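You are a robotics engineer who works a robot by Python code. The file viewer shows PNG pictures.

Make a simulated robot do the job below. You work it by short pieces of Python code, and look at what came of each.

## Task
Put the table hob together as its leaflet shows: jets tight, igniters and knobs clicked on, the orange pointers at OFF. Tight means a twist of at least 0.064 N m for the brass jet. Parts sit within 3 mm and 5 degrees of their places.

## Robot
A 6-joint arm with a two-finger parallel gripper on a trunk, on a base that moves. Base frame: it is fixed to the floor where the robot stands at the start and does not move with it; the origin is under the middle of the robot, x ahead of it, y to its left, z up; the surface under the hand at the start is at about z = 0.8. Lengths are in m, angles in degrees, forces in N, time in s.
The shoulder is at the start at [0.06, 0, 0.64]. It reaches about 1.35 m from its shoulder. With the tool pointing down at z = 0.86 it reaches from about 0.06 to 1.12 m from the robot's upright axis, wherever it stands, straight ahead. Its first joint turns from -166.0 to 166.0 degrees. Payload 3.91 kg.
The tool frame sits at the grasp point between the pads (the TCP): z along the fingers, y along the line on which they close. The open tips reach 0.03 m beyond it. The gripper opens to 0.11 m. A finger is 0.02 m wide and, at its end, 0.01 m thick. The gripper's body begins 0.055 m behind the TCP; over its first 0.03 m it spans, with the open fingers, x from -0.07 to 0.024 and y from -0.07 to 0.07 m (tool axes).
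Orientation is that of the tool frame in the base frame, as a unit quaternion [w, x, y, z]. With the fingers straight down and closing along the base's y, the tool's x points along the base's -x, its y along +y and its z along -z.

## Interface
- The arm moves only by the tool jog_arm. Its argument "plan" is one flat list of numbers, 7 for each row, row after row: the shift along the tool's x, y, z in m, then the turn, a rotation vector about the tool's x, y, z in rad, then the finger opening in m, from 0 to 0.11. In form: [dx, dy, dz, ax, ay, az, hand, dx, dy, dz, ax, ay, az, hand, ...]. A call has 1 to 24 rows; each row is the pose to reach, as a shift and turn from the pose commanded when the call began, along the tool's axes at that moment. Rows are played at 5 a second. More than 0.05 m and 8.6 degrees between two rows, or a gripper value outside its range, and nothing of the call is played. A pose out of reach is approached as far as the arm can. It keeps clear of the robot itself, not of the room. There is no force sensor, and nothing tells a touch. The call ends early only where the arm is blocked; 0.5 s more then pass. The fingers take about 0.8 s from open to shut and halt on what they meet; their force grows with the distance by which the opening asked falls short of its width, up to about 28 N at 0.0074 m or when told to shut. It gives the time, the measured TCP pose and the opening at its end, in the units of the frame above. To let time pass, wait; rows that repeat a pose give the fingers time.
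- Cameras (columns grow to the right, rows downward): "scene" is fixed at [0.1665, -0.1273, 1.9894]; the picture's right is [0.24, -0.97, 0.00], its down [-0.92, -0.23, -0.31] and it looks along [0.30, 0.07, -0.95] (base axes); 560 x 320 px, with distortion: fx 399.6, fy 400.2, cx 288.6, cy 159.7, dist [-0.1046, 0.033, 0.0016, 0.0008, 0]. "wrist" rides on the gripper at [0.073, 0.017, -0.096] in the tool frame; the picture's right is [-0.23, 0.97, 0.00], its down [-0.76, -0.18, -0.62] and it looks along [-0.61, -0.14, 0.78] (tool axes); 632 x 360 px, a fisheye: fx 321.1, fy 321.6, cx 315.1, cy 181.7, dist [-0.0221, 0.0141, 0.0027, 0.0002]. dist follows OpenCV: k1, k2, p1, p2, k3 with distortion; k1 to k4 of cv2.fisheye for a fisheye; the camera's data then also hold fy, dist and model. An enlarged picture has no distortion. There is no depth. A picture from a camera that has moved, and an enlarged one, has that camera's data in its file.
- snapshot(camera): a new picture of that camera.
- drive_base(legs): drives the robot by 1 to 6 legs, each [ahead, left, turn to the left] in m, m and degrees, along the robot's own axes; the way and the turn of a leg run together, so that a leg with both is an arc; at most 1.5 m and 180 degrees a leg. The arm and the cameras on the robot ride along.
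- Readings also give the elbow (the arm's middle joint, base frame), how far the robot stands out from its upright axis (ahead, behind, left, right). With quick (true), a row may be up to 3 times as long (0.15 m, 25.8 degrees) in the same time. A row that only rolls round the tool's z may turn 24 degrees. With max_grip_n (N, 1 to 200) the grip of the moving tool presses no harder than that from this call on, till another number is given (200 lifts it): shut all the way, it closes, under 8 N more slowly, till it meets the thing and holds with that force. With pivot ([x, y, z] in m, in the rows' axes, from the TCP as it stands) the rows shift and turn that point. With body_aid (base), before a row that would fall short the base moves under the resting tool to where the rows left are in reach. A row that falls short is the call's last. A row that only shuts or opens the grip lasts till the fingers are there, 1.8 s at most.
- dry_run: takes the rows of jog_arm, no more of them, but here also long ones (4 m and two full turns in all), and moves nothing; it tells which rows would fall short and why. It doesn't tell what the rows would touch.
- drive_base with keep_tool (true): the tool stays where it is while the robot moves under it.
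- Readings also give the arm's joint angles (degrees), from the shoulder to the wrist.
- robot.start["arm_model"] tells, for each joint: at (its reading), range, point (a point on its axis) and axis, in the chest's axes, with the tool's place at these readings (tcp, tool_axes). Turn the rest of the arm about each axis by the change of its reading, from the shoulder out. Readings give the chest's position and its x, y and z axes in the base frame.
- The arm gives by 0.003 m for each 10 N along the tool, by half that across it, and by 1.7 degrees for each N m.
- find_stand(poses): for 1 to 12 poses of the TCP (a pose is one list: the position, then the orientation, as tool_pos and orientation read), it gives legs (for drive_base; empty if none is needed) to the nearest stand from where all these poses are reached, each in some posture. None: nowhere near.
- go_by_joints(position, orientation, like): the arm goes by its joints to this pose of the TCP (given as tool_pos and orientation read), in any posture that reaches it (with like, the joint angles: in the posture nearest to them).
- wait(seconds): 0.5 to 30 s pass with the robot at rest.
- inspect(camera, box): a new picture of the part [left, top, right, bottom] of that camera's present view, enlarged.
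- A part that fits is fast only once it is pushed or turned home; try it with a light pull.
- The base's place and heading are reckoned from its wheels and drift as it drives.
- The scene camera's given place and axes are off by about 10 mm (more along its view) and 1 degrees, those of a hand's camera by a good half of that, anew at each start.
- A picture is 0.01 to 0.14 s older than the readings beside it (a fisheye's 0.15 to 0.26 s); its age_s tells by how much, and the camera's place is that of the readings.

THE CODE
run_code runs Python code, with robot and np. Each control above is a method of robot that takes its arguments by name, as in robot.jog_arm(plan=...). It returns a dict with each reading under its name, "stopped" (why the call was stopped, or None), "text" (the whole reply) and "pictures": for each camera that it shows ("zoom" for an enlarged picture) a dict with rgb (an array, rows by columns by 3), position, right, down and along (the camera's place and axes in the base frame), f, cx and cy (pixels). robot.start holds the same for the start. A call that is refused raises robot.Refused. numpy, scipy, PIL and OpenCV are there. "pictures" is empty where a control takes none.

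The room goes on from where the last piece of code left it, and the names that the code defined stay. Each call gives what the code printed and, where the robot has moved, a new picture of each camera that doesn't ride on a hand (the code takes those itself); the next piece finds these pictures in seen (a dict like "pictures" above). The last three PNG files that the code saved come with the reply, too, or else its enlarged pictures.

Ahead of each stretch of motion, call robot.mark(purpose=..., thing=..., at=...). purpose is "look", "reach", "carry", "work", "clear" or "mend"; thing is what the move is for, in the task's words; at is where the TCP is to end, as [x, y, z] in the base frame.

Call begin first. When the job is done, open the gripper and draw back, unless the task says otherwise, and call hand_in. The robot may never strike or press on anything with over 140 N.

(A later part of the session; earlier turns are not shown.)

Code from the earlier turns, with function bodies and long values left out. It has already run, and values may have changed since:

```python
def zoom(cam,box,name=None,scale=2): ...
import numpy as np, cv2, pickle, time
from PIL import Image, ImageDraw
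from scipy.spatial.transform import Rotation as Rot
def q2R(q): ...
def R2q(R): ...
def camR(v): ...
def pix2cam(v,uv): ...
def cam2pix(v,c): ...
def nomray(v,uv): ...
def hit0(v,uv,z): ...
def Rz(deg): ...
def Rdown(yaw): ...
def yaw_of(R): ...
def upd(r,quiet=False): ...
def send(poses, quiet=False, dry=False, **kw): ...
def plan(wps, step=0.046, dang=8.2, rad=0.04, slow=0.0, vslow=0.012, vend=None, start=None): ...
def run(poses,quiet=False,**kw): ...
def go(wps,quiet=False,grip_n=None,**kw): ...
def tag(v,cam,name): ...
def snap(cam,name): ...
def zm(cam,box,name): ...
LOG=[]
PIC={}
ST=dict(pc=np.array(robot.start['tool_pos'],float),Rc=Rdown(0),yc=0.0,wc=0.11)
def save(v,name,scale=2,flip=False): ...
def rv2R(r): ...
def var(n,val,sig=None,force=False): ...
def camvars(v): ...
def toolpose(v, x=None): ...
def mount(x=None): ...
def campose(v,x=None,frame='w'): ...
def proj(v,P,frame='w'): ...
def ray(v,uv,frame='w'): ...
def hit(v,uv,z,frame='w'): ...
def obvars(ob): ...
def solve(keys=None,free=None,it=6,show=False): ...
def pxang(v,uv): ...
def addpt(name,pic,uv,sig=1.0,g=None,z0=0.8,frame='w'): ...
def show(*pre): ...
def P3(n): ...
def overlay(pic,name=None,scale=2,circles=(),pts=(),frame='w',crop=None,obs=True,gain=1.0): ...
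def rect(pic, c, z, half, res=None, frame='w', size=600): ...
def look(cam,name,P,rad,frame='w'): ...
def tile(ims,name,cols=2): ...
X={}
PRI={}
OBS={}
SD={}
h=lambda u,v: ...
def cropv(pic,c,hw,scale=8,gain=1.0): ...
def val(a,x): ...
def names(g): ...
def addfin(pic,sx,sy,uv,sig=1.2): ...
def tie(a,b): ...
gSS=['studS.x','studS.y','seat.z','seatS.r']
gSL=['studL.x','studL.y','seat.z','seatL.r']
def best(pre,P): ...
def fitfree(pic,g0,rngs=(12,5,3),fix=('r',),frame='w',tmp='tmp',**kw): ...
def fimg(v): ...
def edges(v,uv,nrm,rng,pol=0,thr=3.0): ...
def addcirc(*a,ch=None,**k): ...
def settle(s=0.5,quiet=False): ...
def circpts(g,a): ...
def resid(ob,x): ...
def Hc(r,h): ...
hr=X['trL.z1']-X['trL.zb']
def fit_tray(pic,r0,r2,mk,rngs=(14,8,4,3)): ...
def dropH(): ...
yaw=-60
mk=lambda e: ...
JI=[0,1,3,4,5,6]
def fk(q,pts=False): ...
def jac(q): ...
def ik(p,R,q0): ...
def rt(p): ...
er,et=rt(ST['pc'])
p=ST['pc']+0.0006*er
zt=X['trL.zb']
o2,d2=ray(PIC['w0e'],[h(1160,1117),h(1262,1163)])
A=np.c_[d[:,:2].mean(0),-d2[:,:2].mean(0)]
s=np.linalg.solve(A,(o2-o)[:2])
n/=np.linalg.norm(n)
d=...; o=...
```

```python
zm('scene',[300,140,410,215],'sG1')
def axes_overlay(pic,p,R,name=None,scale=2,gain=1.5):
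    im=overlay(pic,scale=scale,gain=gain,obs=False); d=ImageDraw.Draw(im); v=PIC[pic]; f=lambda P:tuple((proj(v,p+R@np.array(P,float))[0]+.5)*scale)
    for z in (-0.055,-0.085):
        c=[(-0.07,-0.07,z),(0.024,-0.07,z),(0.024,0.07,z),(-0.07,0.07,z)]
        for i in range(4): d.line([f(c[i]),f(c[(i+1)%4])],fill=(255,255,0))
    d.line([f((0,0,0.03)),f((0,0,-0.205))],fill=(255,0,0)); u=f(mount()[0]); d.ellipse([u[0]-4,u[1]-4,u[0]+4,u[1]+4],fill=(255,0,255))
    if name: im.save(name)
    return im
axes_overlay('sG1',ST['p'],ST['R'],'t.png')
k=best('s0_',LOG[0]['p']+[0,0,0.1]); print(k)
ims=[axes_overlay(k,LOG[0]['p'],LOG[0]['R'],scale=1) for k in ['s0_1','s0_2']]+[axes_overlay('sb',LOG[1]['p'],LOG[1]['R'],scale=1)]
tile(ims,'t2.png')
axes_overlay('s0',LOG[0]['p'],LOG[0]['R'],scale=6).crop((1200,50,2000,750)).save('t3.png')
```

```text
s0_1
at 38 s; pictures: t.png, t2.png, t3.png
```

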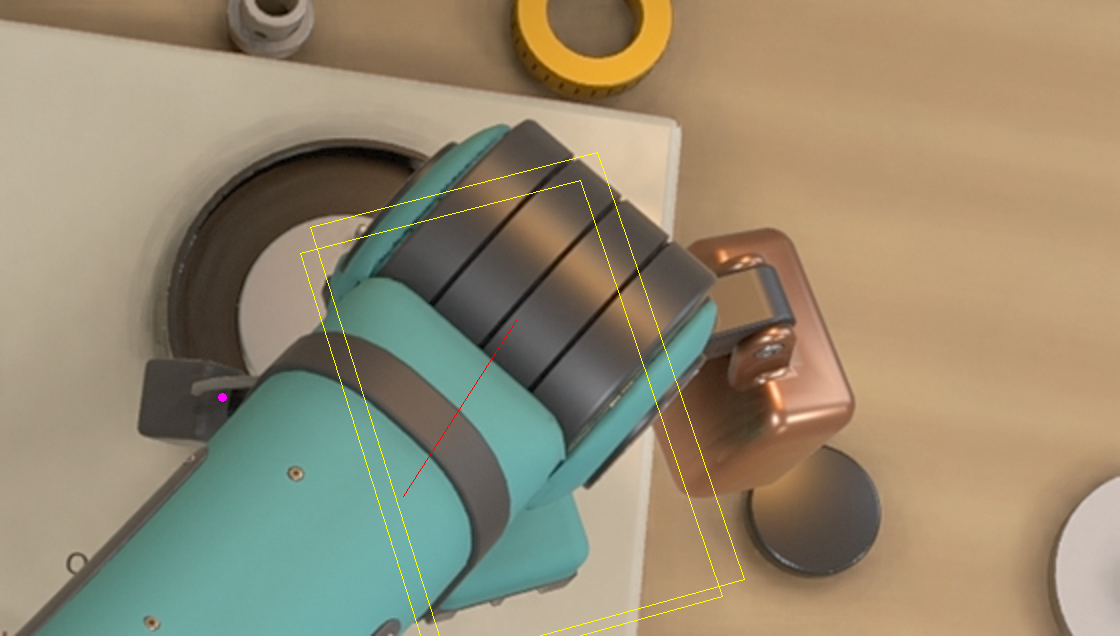

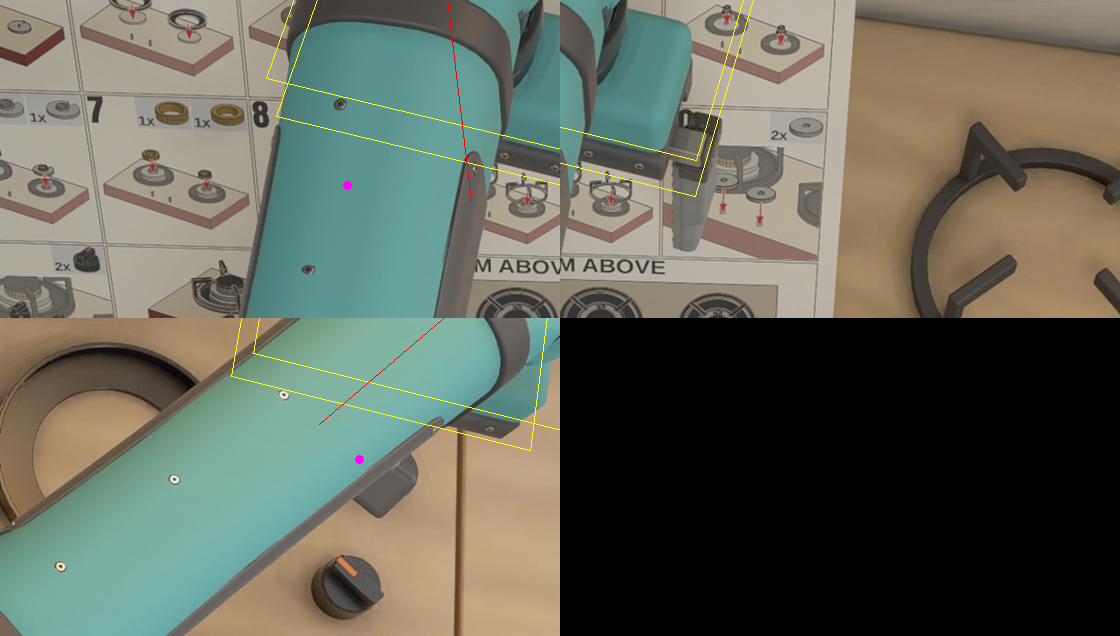

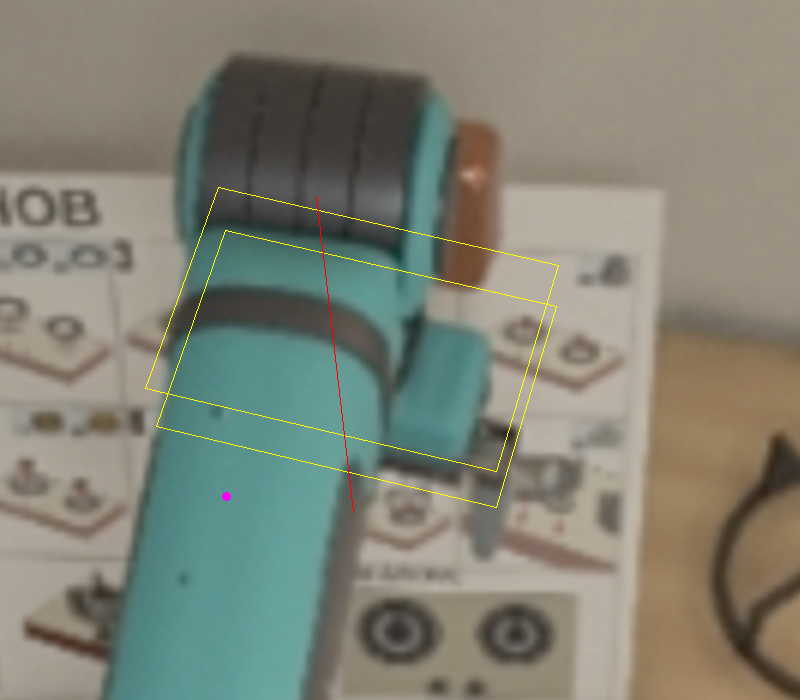

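```python
v=PIC['w1']
fl=lambda u_,v_:(631-u_/2,359-v_/2)
print('rail corners',hit(v,[fl(232,349),fl(1076,215)],-0.055,'t').round(4), 'upper',hit(v,[fl(147,218),fl(1127,108)],-0.067,'t').round(4))
o,d=ray(v,[fl(147,218),fl(1127,108),fl(135,165),fl(1140,80),fl(60,0),fl(1165,0)],'t'); print((o+d*((0.02-o[0])/d[:,:1])).round(4))
# copper housing corners from the scene picture, in tool axes, for assumed heights
for z in (-0.11,-0.13):
    P=hit(PIC['sG1'],[h(782,232),h(853,405)],ST['p'][2]-z); print(z,((P-ST['p'])@ST['R']).round(3))
P=hit(PIC['sG1'],[h(143,362),h(138,432)],ST['p'][2]+0.115); print('cam',((P-ST['p'])@ST['R']).round(3))
P=hit(PIC['sG1'],[h(520,122),h(716,275),h(322,293),h(590,487)],ST['p'][2]+0.215); print('drum',(P-ST['p']).round(3))
var('jet.r',0.007); var('jet.zs',0.809); var('jet.rt',0.004)
def jetc(n): return [[n+'.x',n+'.y','jet1.z','jet.rt'],[n+'.x',n+'.y','jet.zs','jet.r'],[n+'.x',n+'.y','trL.zb','jet.r']]
overlay('sJ','t.png',circles=jetc('jet1')+jetc('jet2'))
lib4=r'''
def Rof(yaw,l=(0,0)): return rv2R(np.radians([l[0],l[1],0]))@Rdown(yaw)
def rows_of(poses):
    rows=[]; prev=np.zeros(3)
    for q in poses:
        p,y,w=q[:3]; l=q[3] if len(q)>3 else (0,0)
        d=ST['Rc'].T@(np.array(p)-ST['pc']); r=Rot.from_matrix(ST['Rc'].T@Rof(y,l)).as_rotvec(); n=np.linalg.norm(r)
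        if n>1e-9: r=min([r*(n+2*np.pi*k)/n for k in (-1,0,1)],key=lambda c:np.linalg.norm(c-prev))
        prev=r; r=np.where(np.abs(r)<1e-9,0,r); d=np.where(np.abs(d)<1e-9,0,d)
        rows+=[float(x) for x in d]+[float(x) for x in r]+[float(np.clip(w,0,0.11))]
    return rows
def send(poses,quiet=False,dry=False,**kw):
    rows=rows_of(poses)
    if dry: return robot.dry_run(plan=rows)
    r=robot.jog_arm(plan=rows,**kw); q=poses[-1]; l=q[3] if len(q)>3 else (0,0)
    ST['pc']=np.array(q[0],float); ST['yc']=q[1]; ST['lc']=tuple(l); ST['Rc']=Rof(q[1],l); ST['wc']=q[2]
    TRAJ.append((len(LOG),poses))
    upd(r,quiet)
    if r['stopped']: print(r['text'])
    return r
def plan(wps,step=0.046,dang=8.2,rad=0.04,slow=0.0,vslow=0.012,start=None):
    s0=start if start is not None else list(ST['pc'])+[ST['yc'],ST['wc']]+list(ST['lc'])
    P=np.array([s0]+[(list(w)+[0,0])[:7] for w in wps],float)
    pts=[P[0]]
    for i in range(1,len(P)-1):
        a,b,c=P[i-1],P[i],P[i+1]; la=np.linalg.norm((b-a)[:3]); lc=np.linalg.norm((c-b)[:3])
        rr=rad[i-1] if hasattr(rad,'__len__') else rad
        fa=min(rr/max(la,1e-9),0.5 if i>1 else 0.9); fc=min(rr/max(lc,1e-9),0.5 if i<len(P)-2 else 0.9)
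        A=b+(a-b)*fa; C=b+(c-b)*fc
        for t in np.linspace(0,1,12): pts.append((1-t)**2*A+2*t*(1-t)*b+t*t*C)
    pts.append(P[-1]); pts=np.array(pts); D=[pts[0]]
    for a,b in zip(pts[:-1],pts[1:]):
        n=int(max(np.linalg.norm((b-a)[:3])/0.0005,np.linalg.norm((b-a)[[3,5,6]])/0.2,1))
        D+= [a+(b-a)*k/n for k in range(1,n+1)]
    D=np.array(D); dl=np.linalg.norm(np.diff(D[:,:3],axis=0),axis=1); da=np.linalg.norm(np.diff(D[:,[3,5,6]],axis=0),axis=1)
    ds=np.maximum(np.maximum(dl/step,da/dang),1e-9); S=np.r_[0,np.cumsum(ds)]; Sm=(S[1:]+S[:-1])/2
    L=np.r_[0,np.cumsum(dl)]; rem=L[-1]-(L[1:]+L[:-1])/2; acc=0.6
    v=np.minimum(1,np.sqrt(2*acc*np.minimum(Sm,S[-1]-Sm)+0.02))
    if slow>0:
        vs=vslow/step; v=np.minimum(v,np.sqrt(vs**2+2*acc*np.maximum(rem-slow,0)/step))
    T=np.r_[0,np.cumsum(ds/v)]; n=max(1,int(np.ceil(T[-1]))); tt=np.linspace(0,T[-1],n+1)[1:]
    Q=np.stack([np.interp(tt,T,D[:,k]) for k in range(7)],1)
    return [(q[:3],q[3],q[4],(q[5],q[6])) for q in Q]
'''
exec(lib4); open('lib4.py','w').write(lib4); ST['lc']=(0,0); TRAJ=[]
```

```text
rail corners [[ 0.0223  0.0545 -0.055 ]
 [ 0.0225 -0.0559 -0.055 ]] upper [[ 0.0112  0.0629 -0.067 ]
 [ 0.011  -0.0745 -0.067 ]]
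[[ 0.02    0.0566 -0.0723]
 [ 0.02   -0.0593 -0.0724]
 [ 0.02    0.0549 -0.0781]
 [ 0.02   -0.0594 -0.0771]
 [ 0.02    0.0548 -0.0947]
 [ 0.02   -0.0572 -0.0892]]
-0.11 [[-0.11   0.025 -0.109]
 [-0.112 -0.032 -0.109]]
-0.13 [[-0.103  0.021 -0.129]
 [-0.106 -0.035 -0.129]]
cam [[ 0.09   0.035 -0.116]
 [ 0.097  0.015 -0.116]]
drum [[ 0.051  0.012  0.215]
 [ 0.022 -0.048  0.215]
 [-0.01   0.054  0.215]
 [-0.043 -0.026  0.215]]
at 38 s; pictures: t.png
```

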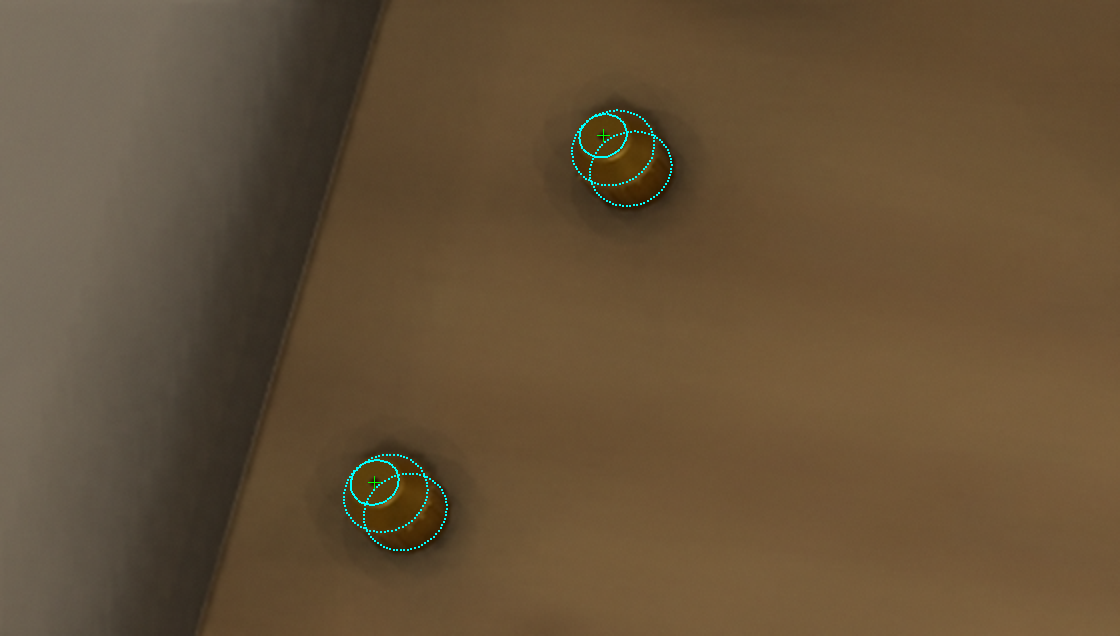

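```python
def box(x0,x1,y0,y1,z0,z1,s=0.008):
    g=[np.linspace(a,b,max(2,int(abs(b-a)/s)+2)) for a,b in ((x0,x1),(y0,y1),(z0,z1))]
    P=np.stack(np.meshgrid(*g,indexing='ij'),-1); m=np.zeros(P.shape[:3],bool); m[[0,-1]]=1; m[:,[0,-1]]=1; m[:,:,[0,-1]]=1
    return P[m]
HB={'body':box(-0.024,0.024,-0.058,0.058,-0.125,-0.055),'copper':box(-0.118,-0.03,-0.036,0.036,-0.135,-0.055),'cam':box(0.06,0.10,0,0.04,-0.13,-0.085)}
def cyl(a,b,r,n=20,m=8):
    a=np.array(a);b=np.array(b);d=(b-a)/np.linalg.norm(b-a); e1=np.cross(d,[0.3,0.5,0.81]); e1/=np.linalg.norm(e1); e2=np.cross(d,e1); t=np.linspace(0,2*np.pi,n,endpoint=False)
    ring=r*(np.cos(t)[:,None]*e1+np.sin(t)[:,None]*e2)
    return np.concatenate([a+(b-a)*s+ring for s in np.linspace(0,1,m)]+[a+ring*0.5,b+ring*0.5])
WN=np.array([0.110,-1,0])/np.hypot(0.11,1); WP=np.array([0.272,0.481,0]); BN=np.array([-1,-0.11,0])/np.hypot(0.11,1); BP=np.array([0.842,0.545,0])
LF0=np.array([0.5561,0.3456,0.8027]); LFU=np.array([0.6527,-0.0644,0.8027])-LF0; LFV=np.array([0.702,0.378,1.066])-LF0
def d_leaf(P):
    u=LFU/np.linalg.norm(LFU); v=LFV-(LFV@u)*u; lv=np.linalg.norm(v); v=v/lv; Q=P-LF0
    a=np.clip(Q@u,0,np.linalg.norm(LFU)); b=np.clip(Q@v,0,lv); d1=np.linalg.norm(Q-a[:,None]*u-b[:,None]*v,axis=1)
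    return d1
def robotpts(p,R,w,q):
    out={k:p+B@R.T for k,B in HB.items()}
    out['fing']=p+np.concatenate([box(-0.01,0.01,s*w/2,s*(w/2+0.01),0.01,0.028,0.004) for s in (1,-1)]+[box(-0.011,0.011,s*w/2,s*(w/2+0.018),-0.06,0.01,0.005) for s in (1,-1)])@R.T
    _,_,J=fk(q,True); wr=p-0.205*R[:,2]; fa=J[4]-J[3]; fa/=np.linalg.norm(fa); ax=np.cross(fa,R[:,2]); ax/=np.linalg.norm(ax)
    out['wrist']=np.concatenate([cyl(p-0.125*R[:,2],wr,0.042),cyl(wr-0.048*ax,wr+0.048*ax,0.046)])
    out['fore']=cyl(wr,J[3],0.046,m=30)
    return out
def check(poses,q=None):
    q=np.array(ST['j'])[JI] if q is None else q; best_={}; jm=[]
    for i,s in enumerate(poses):
        R=Rof(s[1],s[3] if len(s)>3 else (0,0)); p=np.array(s[0]); q=ik(p,R,q); jm.append(q)
        for k,P in robotpts(p,R,s[2],q).items():
            for nm,d in (('wall',((P-WP)@WN).min()),('back',((P-BP)@BN).min()),('leaf',d_leaf(P).min())):
                if nm not in best_ or d<best_[nm][0]: best_[nm]=(round(float(d),4),k,i)
    jm=np.array(jm); print(len(poses),'rows',best_,'j7 %.0f..%.0f end'%(jm[:,5].min(),jm[:,5].max()),q.round(1)); return q
WY=6.3
def wlean(t): return (t*np.cos(np.radians(WY)),t*np.sin(np.radians(WY)))
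ln=wlean(13); Rj=Rof(WY,ln); tipc=np.array([X['jet2.x'],X['jet2.y'],X['trL.zb']+0.004])+0.0004*WN*-1
gj=tipc-0.03*Rj[:,2]; pre=gj-0.035*Rj[:,2]; pre2=gj-0.09*Rj[:,2]; print(gj,pre)
p=ST['pc']
P1=plan([(p[0],p[1],0.95,-60,0.016),(pre2[0],pre2[1]-0.01,0.94,WY,0.022,*ln),(*pre,WY,0.024,*ln)],rad=[0.035,0.05],start=[p[0],p[1],p[2]+0.002,-60,0.016,0,0])
q=check(P1); check([(gj,WY,0.024,ln)],q)
```

```text
[0.47781855 0.45073724 0.83306748] [0.47868252 0.4429115  0.86717043]
18 rows {'wall': (0.0163, 'body', 17), 'back': (0.2543, 'copper', 17), 'leaf': (0.0439, 'copper', 15)} j7 31..37 end [-43.2   1.1 111.3  12.   60.3  31.6]
1 rows {'wall': (0.0084, 'body', 0), 'back': (0.2543, 'copper', 0), 'leaf': (0.0481, 'copper', 0)} j7 31..31 end [-43.8   2.6 113.3  12.3  56.7  31.3]
at 38 s; pictures: none, as the robot has not moved
```

```python
p=ST['pc'].copy()
robot.mark(purpose='clear',thing='small drip tray',at=[p[0],p[1],0.95])
send([(p+[0,0,0.002],-60,0.016)],quiet=True)
robot.mark(purpose='reach',thing='first jet',at=list(gj))
run(P1); settle()
look('wrist','w18a',[X['jet2.x'],X['jet2.y'],0.807],0.018); look('wrist','w18b',[X['jet1.x'],X['jet1.y'],0.807],0.018); look('scene','sTS2',[X['studS.x'],X['studS.y'],0.865],0.075)
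look('wrist','w18c',[0.66,0.46,0.81],0.07)
tile([overlay('w18a',scale=1,circles=jetc('jet2')),overlay('w18b',scale=1,circles=jetc('jet1')),overlay('w18c',scale=1,gain=1.4),overlay('sTS2',scale=1,circles=[gSS,['studS.x','studS.y',0.86+hr,'trS.r2']])],'t.png')
save(PIC['full%d'%len(LOG)],'w.png',flip=True)
```

```text
t 43.3 p [0.4788 0.4466 0.8713] yaw 6.2 w 0.0239 err mm [0.1 3.7 4.1] deg [-0.13  0.2  -0.04] j [-43.3, 0.9, 0.0, 110.8, 11.9, 61.0, 32.0] 
t 43.8 p [0.48   0.446  0.8693] yaw 6.2 w 0.0239 err mm [1.3 3.1 2.1] deg [-0.13  0.2  -0.04] j [-43.3, 0.9, 0.0, 110.8, 11.9, 61.0, 31.9]
at 44 s; pictures: scene, t.png, w.png
```

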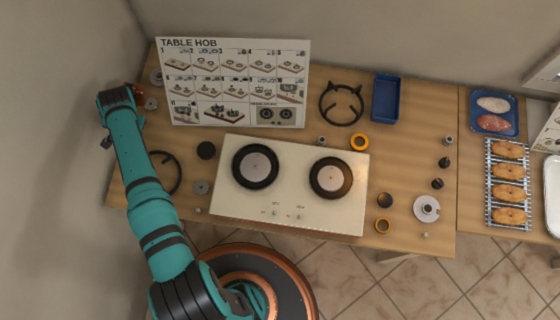

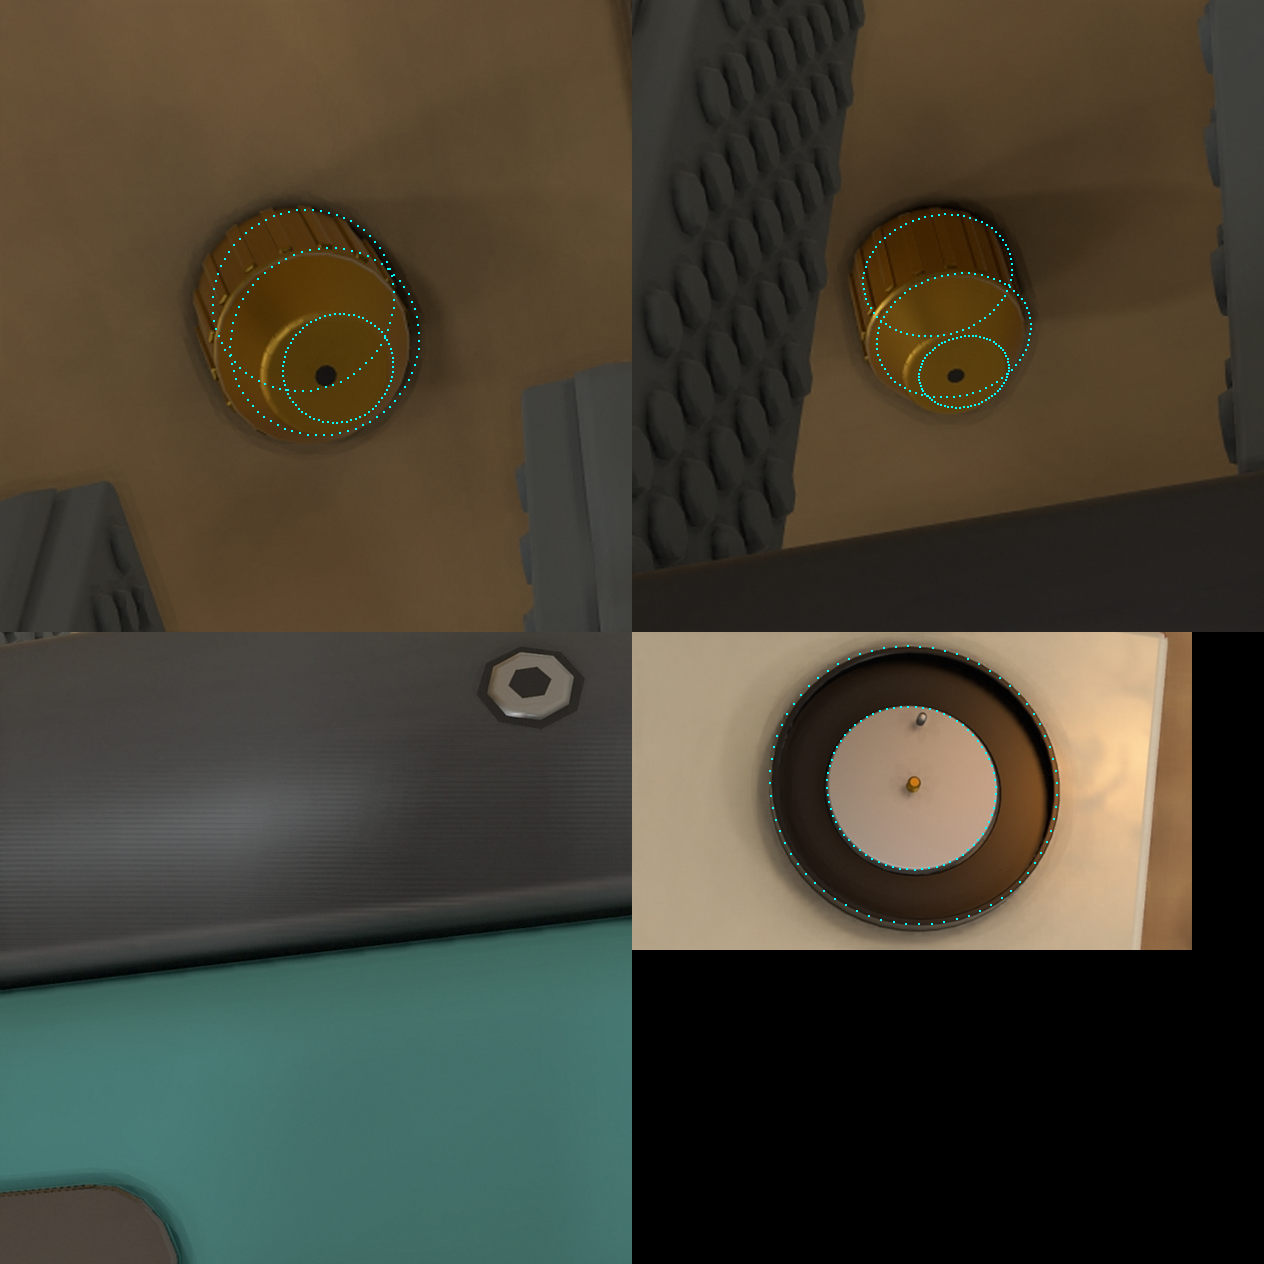

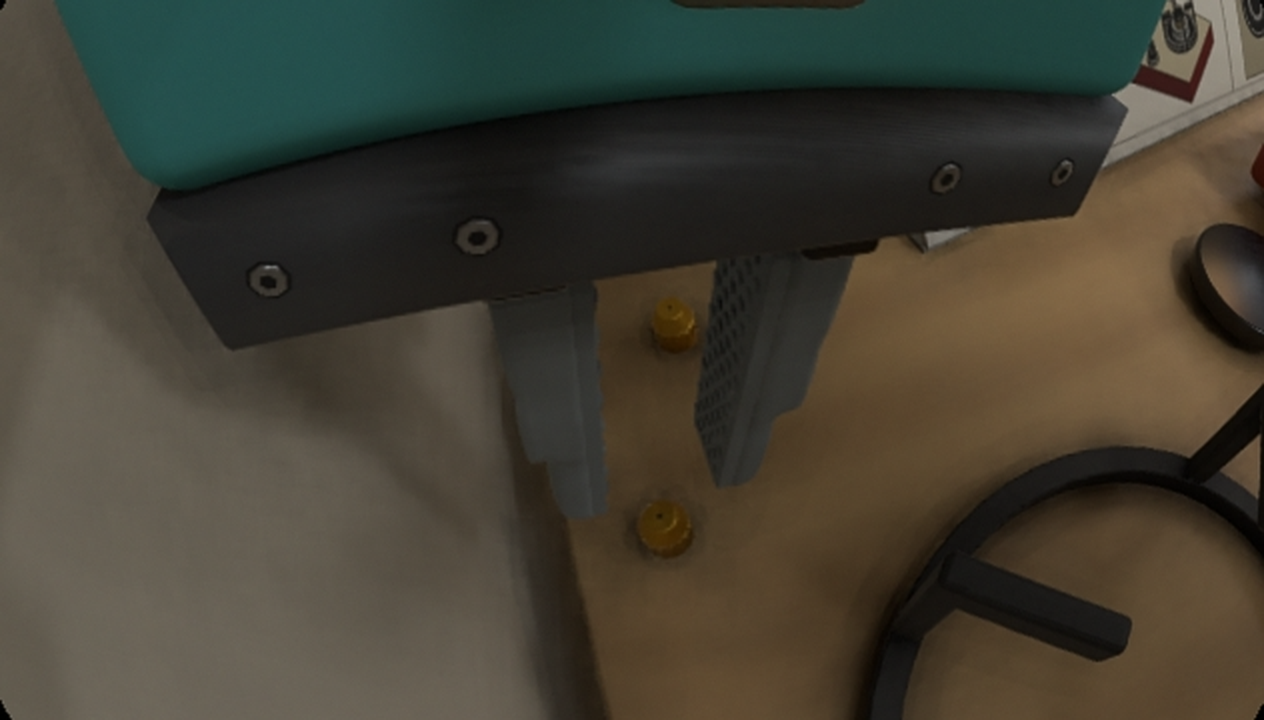

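```python
addpt('jet2','w18a',(325.5,376),sig=2,g=['jet2.x','jet2.y','jet1.z']); addpt('jet1','w18b',(955.5-632,375.5),sig=2)
solve()
def addpts(key,pic,g,uv,sig=1.5,kind='circ',frame='w'):
    v=PIC[pic]; camvars(v); e=np.array(uv,float); OBS[key+'@'+pic]=dict(k=kind,v=v,g=g,d=pix2cam(v,e),sig=sig*pxang(v,e.mean(0)),frame=frame,e=e,rob=0,neff=8)
var('jet.rb',0.007)
addpts('j2s','w18a',jetc('jet2')[1],[(216,345),(246,276),(300,254),(350,258),(398,297),(410,345),(385,410),(310,443),(250,420)],sig=3)
addpts('j1s','w18b',jetc('jet1')[1],[(867-632,345),(890-632,295),(950-632,272),(1005-632,288),(1027-632,325)],sig=3)
addpts('j2b','w18a',['jet2.x','jet2.y','trL.zb','jet.r'],[(200,275),(230,228),(290,206),(350,225)],sig=3)
addpts('j1b','w18b',['jet1.x','jet1.y','trL.zb','jet.r'],[(855-632,265),(885-632,222),(935-632,208),(985-632,220)],sig=3)
solve(); show('jet','trL.zb','wc')
pt18,R18=toolpose(PIC['w18a']); print(pt18,pt18-ST['pc'])
tile([overlay('w18a',scale=1,gain=1.3),overlay('w18b',scale=1,gain=1.3)],'t.png')
```

```text
jet 1.x=0.5463(0.7) 1.y=0.4420(0.6) 1.z=0.8153(1.2) 2.x=0.4771(0.6) 2.y=0.4560(0.6) .r=0.0072(0.1) .zs=0.8099(1.2) .rt=0.0040(0.0) .rb=0.0070(0.0)
trL.zb =0.7997(1.2)
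wc 0=0.0057(1.1) 1=0.0079(1.3) 2=0.0073(1.3) 3=-0.0048(0.4) 4=0.0045(0.2) 5=-0.0054(1.1)
[0.4805187  0.44590527 0.87063545] [0.00183618 0.00299377 0.00346502]
at 44 s; pictures: t.png
```

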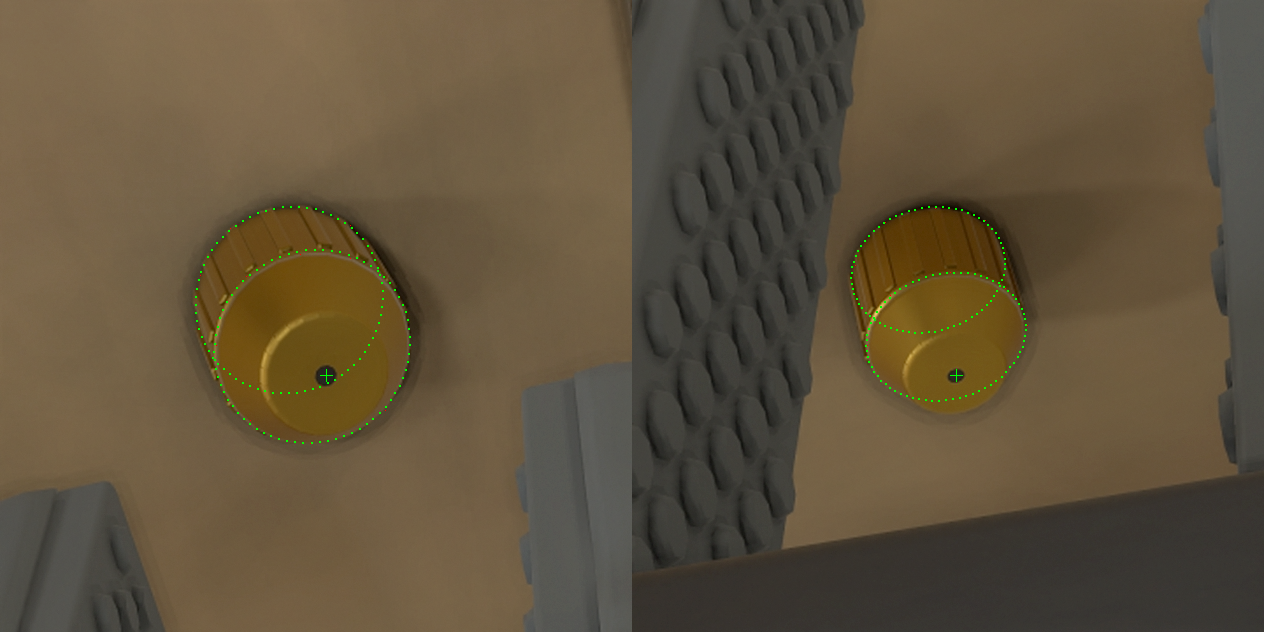

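```python
tipc=np.array([X['jet2.x'],X['jet2.y'],X['trL.zb']+0.004])-0.0007*WN
gj=tipc-0.03*Rj[:,2]; p=ST['pc']+gj-pt18
go([(*(p-0.012*Rj[:,2]),WY,0.022,*ln),(*p,WY,0.020,*ln)],slow=0.012,vslow=0.007,rad=0.005); settle()
look('wrist','w19a',[X['jet2.x'],X['jet2.y'],0.807],0.018); look('wrist','w19b',[X['jet1.x'],X['jet1.y'],0.807],0.018)
tile([overlay('w19a',scale=1,circles=jetc('jet2'),gain=1.3),overlay('w19b',scale=1,circles=jetc('jet1'),gain=1.3)],'t.png')
```

```text
t 45.4 p [0.4756 0.449  0.8337] yaw 6.2 w 0.0204 err mm [-0.3  2.   4.2] deg [-0.11 -0.14 -0.08] j [-43.9, 1.9, 0.0, 113.7, 12.0, 56.8, 31.6] 
t 45.9 p [0.4757 0.4486 0.8335] yaw 6.2 w 0.0203 err mm [-0.2  1.6  4. ] deg [ 0.   -0.13 -0.08] j [-43.8, 1.8, 0.0, 113.8, 12.1, 56.8, 31.5]
at 46 s; pictures: scene, t.png
```

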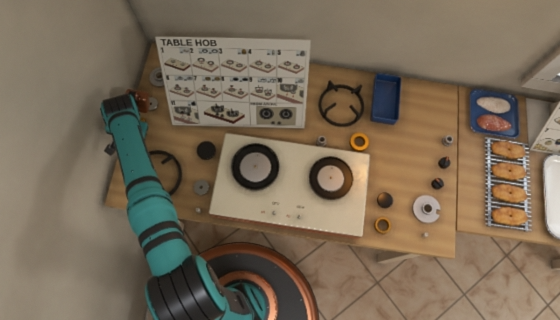

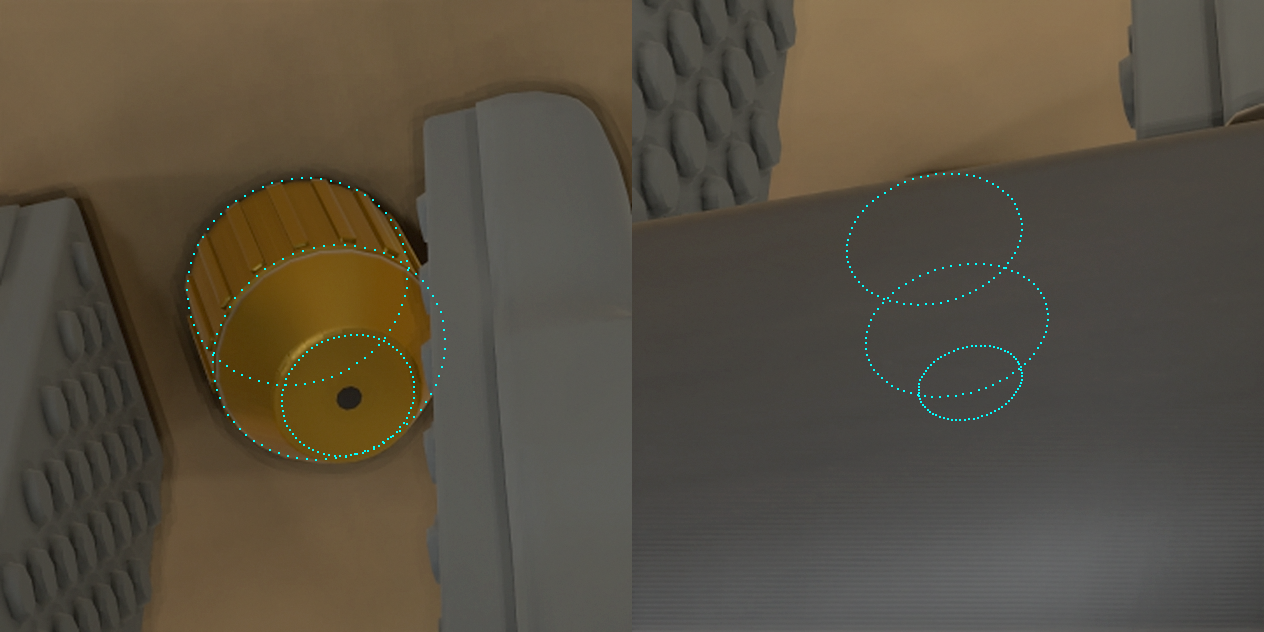

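```python
addpt('jet2','w19a',(349,398),sig=2,g=['jet2.x','jet2.y','jet1.z'])
addpts('j2s','w19a',jetc('jet2')[1],[(216,365),(250,285),(300,255),(345,249),(400,262),(250,435),(310,461)],sig=3)
addpts('j2b','w19a',['jet2.x','jet2.y','trL.zb','jet.r'],[(190,280),(215,222),(290,180),(350,187)],sig=3)
addfin('w19a',1,-1,(76,197),sig=3); addfin('w19a',-1,-1,(163,460),sig=6); addfin('w19a',1,1,(423,118),sig=3)
solve(); show('jet2','wc','f')
pt19,R19=toolpose(PIC['w19a']); print(pt19,pt19-ST['pc'])
for z in (0,0.007,0.010): print(z,((np.array([X['jet2.x'],X['jet2.y'],X['trL.zb']+z])-pt19)@R19*1e3).round(1))
overlay('w19a','t.png',scale=1,gain=1.3)
```

```text
jet2 .x=0.4771(0.5) .y=0.4560(0.5)
wc 0=0.0057(1.1) 1=0.0079(1.3) 2=0.0074(1.3) 3=-0.0049(0.4) 4=0.0044(0.2) 5=-0.0053(1.1)
f a=0.0097(0.1) b=0.0007(0.1) z=0.0302(1.0)
[0.47625383 0.44791674 0.83325992] [0.00035962 0.00090639 0.00378524]
0 [-1.7  0.3 34.6]
0.007 [-1.7  1.8 27.8]
0.01 [-1.7  2.5 24.9]
at 46 s; pictures: t.png
```

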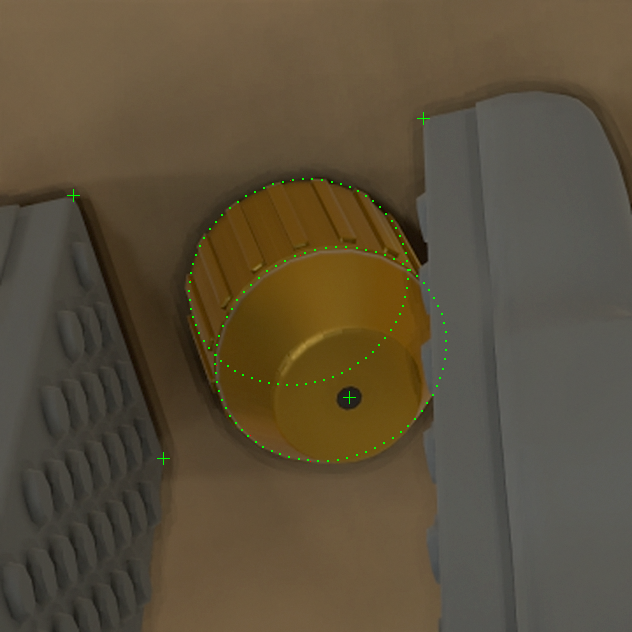

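```python
p=ST['pc']+R19@np.array([-0.0019,0.0016,0.0008])
send([(p,WY,0.019,ln),(p,WY,0.019,ln)],quiet=True,max_grip_n=16)
send([(p,WY,0.0,ln)]); settle()
look('wrist','w20a',[X['jet2.x'],X['jet2.y'],0.807],0.018)
overlay('w20a','t.png',scale=1,gain=1.3,circles=jetc('jet2'))
```

```text
t 47.8 p [0.4772 0.4494 0.8353] yaw 6.3 w 0.0135 err mm [-0.4  0.5  6.2] deg [0.11 0.09 0.06] j [-43.8, 2.1, 0.0, 113.4, 12.4, 57.0, 31.4] 
t 48.3 p [0.4772 0.4495 0.8353] yaw 6.3 w 0.0134 err mm [-0.4  0.6  6.2] deg [0.11 0.09 0.06] j [-43.8, 2.1, 0.0, 113.4, 12.4, 57.0, 31.5]
at 48 s; pictures: scene, t.png
```

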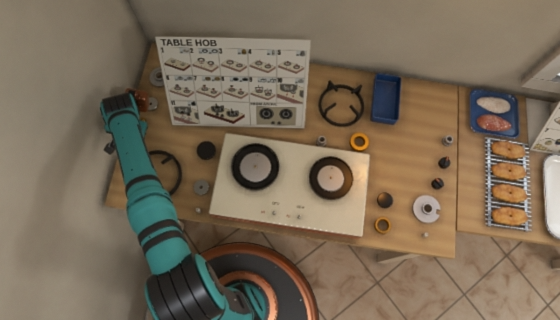

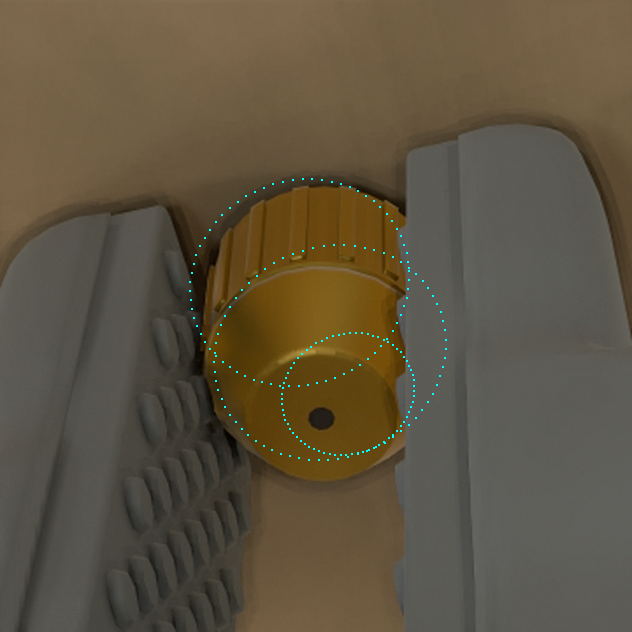

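```python
def Hinit(x,y,z,a=0,b=0,sa=None):
    for n,v_ in zip('xyzab',(x,y,z,a,b)):
        var('H.'+n,v_,force=True); PRI.pop('H.'+n,None)
    if sa:
        PRI['H.a']=(a,np.radians(sa)); PRI['H.b']=(b,np.radians(sa))
def Hshow(): print('H',(np.array([X['H.x'],X['H.y'],X['H.z']])*1e3).round(2),'+-',(np.array([SD['H.x'],SD['H.y'],SD['H.z']])*1e3).round(2),'tilt',np.degrees([X['H.a'],X['H.b']]).round(1),'+-',np.degrees([SD['H.a'],SD['H.b']]).round(1))
def Haxis(hh): return np.array([X['H.x'],X['H.y'],X['H.z']])+rv2R([X['H.a'],X['H.b'],0])@np.array([0,0,hh])
def Hsolve(): 
    solve(keys=[k for k in OBS if k.startswith('H')],free=lambda n:n.startswith('H.'),it=10); Hshow()
JH=X['jet1.z']-X['trL.zb']; JS=X['jet.zs']-X['trL.zb']; JR=X['jet.r']
def jetH(): return [Hc(0.00072,-JH),Hc(JR,-JS),Hc(JR,0)]
dropH(); Hinit(0,0,0.034,sa=10)
addpts('Ha','w20a',jetH()[0],[(309,419),(321,407.5),(333.5,418),(321,430)],sig=1,frame='t')
addpts('Hb','w20a',jetH()[1],[(204,365),(225,305),(265,274),(320,265),(385,279),(220,420),(385,460)],sig=3,frame='t')
addpts('Hc','w20a',jetH()[2],[(215,255),(240,212),(280,191),(325,184),(380,197)],sig=3,frame='t')
Hsolve(); overlay('w20a','t.png',scale=2,gain=1.3); dropH()
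```

```text
H [ 0.75  0.07 32.56] +- [0.47 0.25 1.04] tilt [1.  0.7] +- [0.6 0.7]
at 48 s; pictures: t.png
```

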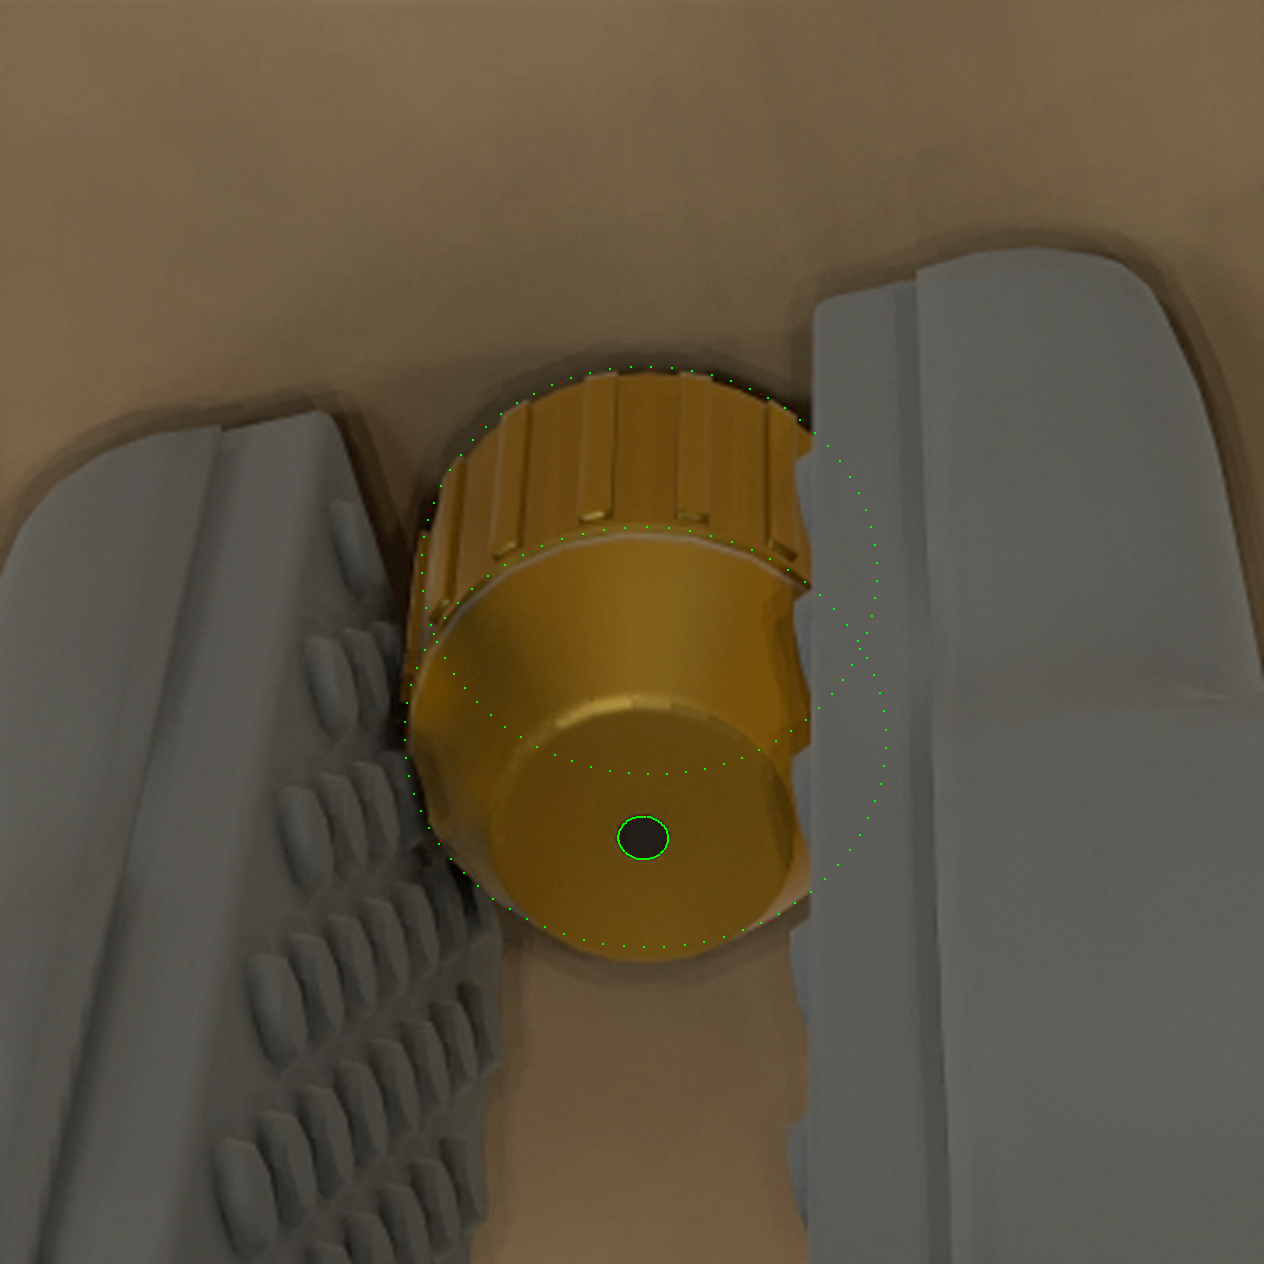

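```python
JREL=np.array([0.0003,0,0.0335])
def slant(t,s,d,k=0.2):
    er,et=rt(t); return np.array(t)+d*(np.array([0,0,1.])-k*er-k*s*et)
tgt=np.array([X['studL.x'],X['studL.y'],X['studS.z']]); yawJ=166
tL=tgt-Rdown(yawJ)@JREL; eL=np.array([-0.0004,0.0003,0.003])
p=ST['pc']
P1=plan([(*(p-0.07*Rj[:,2]),WY,0,*ln),(0.46,0.33,0.95,35,0,0,0),(*(slant(tL,-1,0.045)-eL),yawJ,0),(*(slant(tL,-1,0.008)-eL),yawJ,0)],rad=[0.03,0.06,0.02],slow=0.02,vslow=0.009)
check(P1)
```

```text
25 rows {'wall': (0.0146, 'body', 0), 'back': (0.2547, 'copper', 0), 'leaf': (0.0458, 'copper', 1)} j7 -160..31 end [  -6.   -16.6  122.3   -0.    74.3 -160. ]
at 48 s; pictures: none, as the robot has not moved
```

```python
P1=plan([(*(p-0.07*Rj[:,2]),WY,0,*ln),(0.46,0.33,0.95,45,0,0,0),(*(slant(tL,-1,0.045)-eL),yawJ,0),(*(slant(tL,-1,0.008)-eL),yawJ,0)],rad=[0.03,0.06,0.02],slow=0.015,vslow=0.009,dang=8.5,step=0.048)
check(P1)
robot.mark(purpose='carry',thing='first jet',at=list(tL))
run(P1); settle()
look('wrist','w21a',[X['studL.x'],X['studL.y'],0.868],0.05); look('wrist','w21b',tgt+[0,0,0.008],0.02)
overlay('w21a','t.png',circles=[gSL],pts=[tgt,[X['pinL.x'],X['pinL.y'],X['pinS.z']]]); overlay('w21b','t2.png',pts=[tgt],circles=[['studL.x','studL.y','seat.z',0.003]])
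```

```text
24 rows {'wall': (0.0147, 'body', 0), 'back': (0.2547, 'copper', 0), 'leaf': (0.046, 'copper', 0)} j7 -160..31 end [  -6.   -16.6  122.3   -0.    74.3 -160. ]
t 54.1 p [0.4732 0.0434 0.9164] yaw 165.9 w 0.0134 err mm [1.1 0.4 3.2] deg [ 0.24  0.09 -0.14] j [-5.7, -16.8, 0.0, 121.9, 0.2, 75.0, -160.2] 
t 54.6 p [0.472  0.0425 0.9156] yaw 166.0 w 0.0134 err mm [-0.1 -0.5  2.4] deg [ 0.24  0.09 -0.01] j [-5.8, -16.8, 0.0, 121.9, 0.2, 75.0, -160.1]
at 55 s; pictures: scene, t.png, t2.png
```

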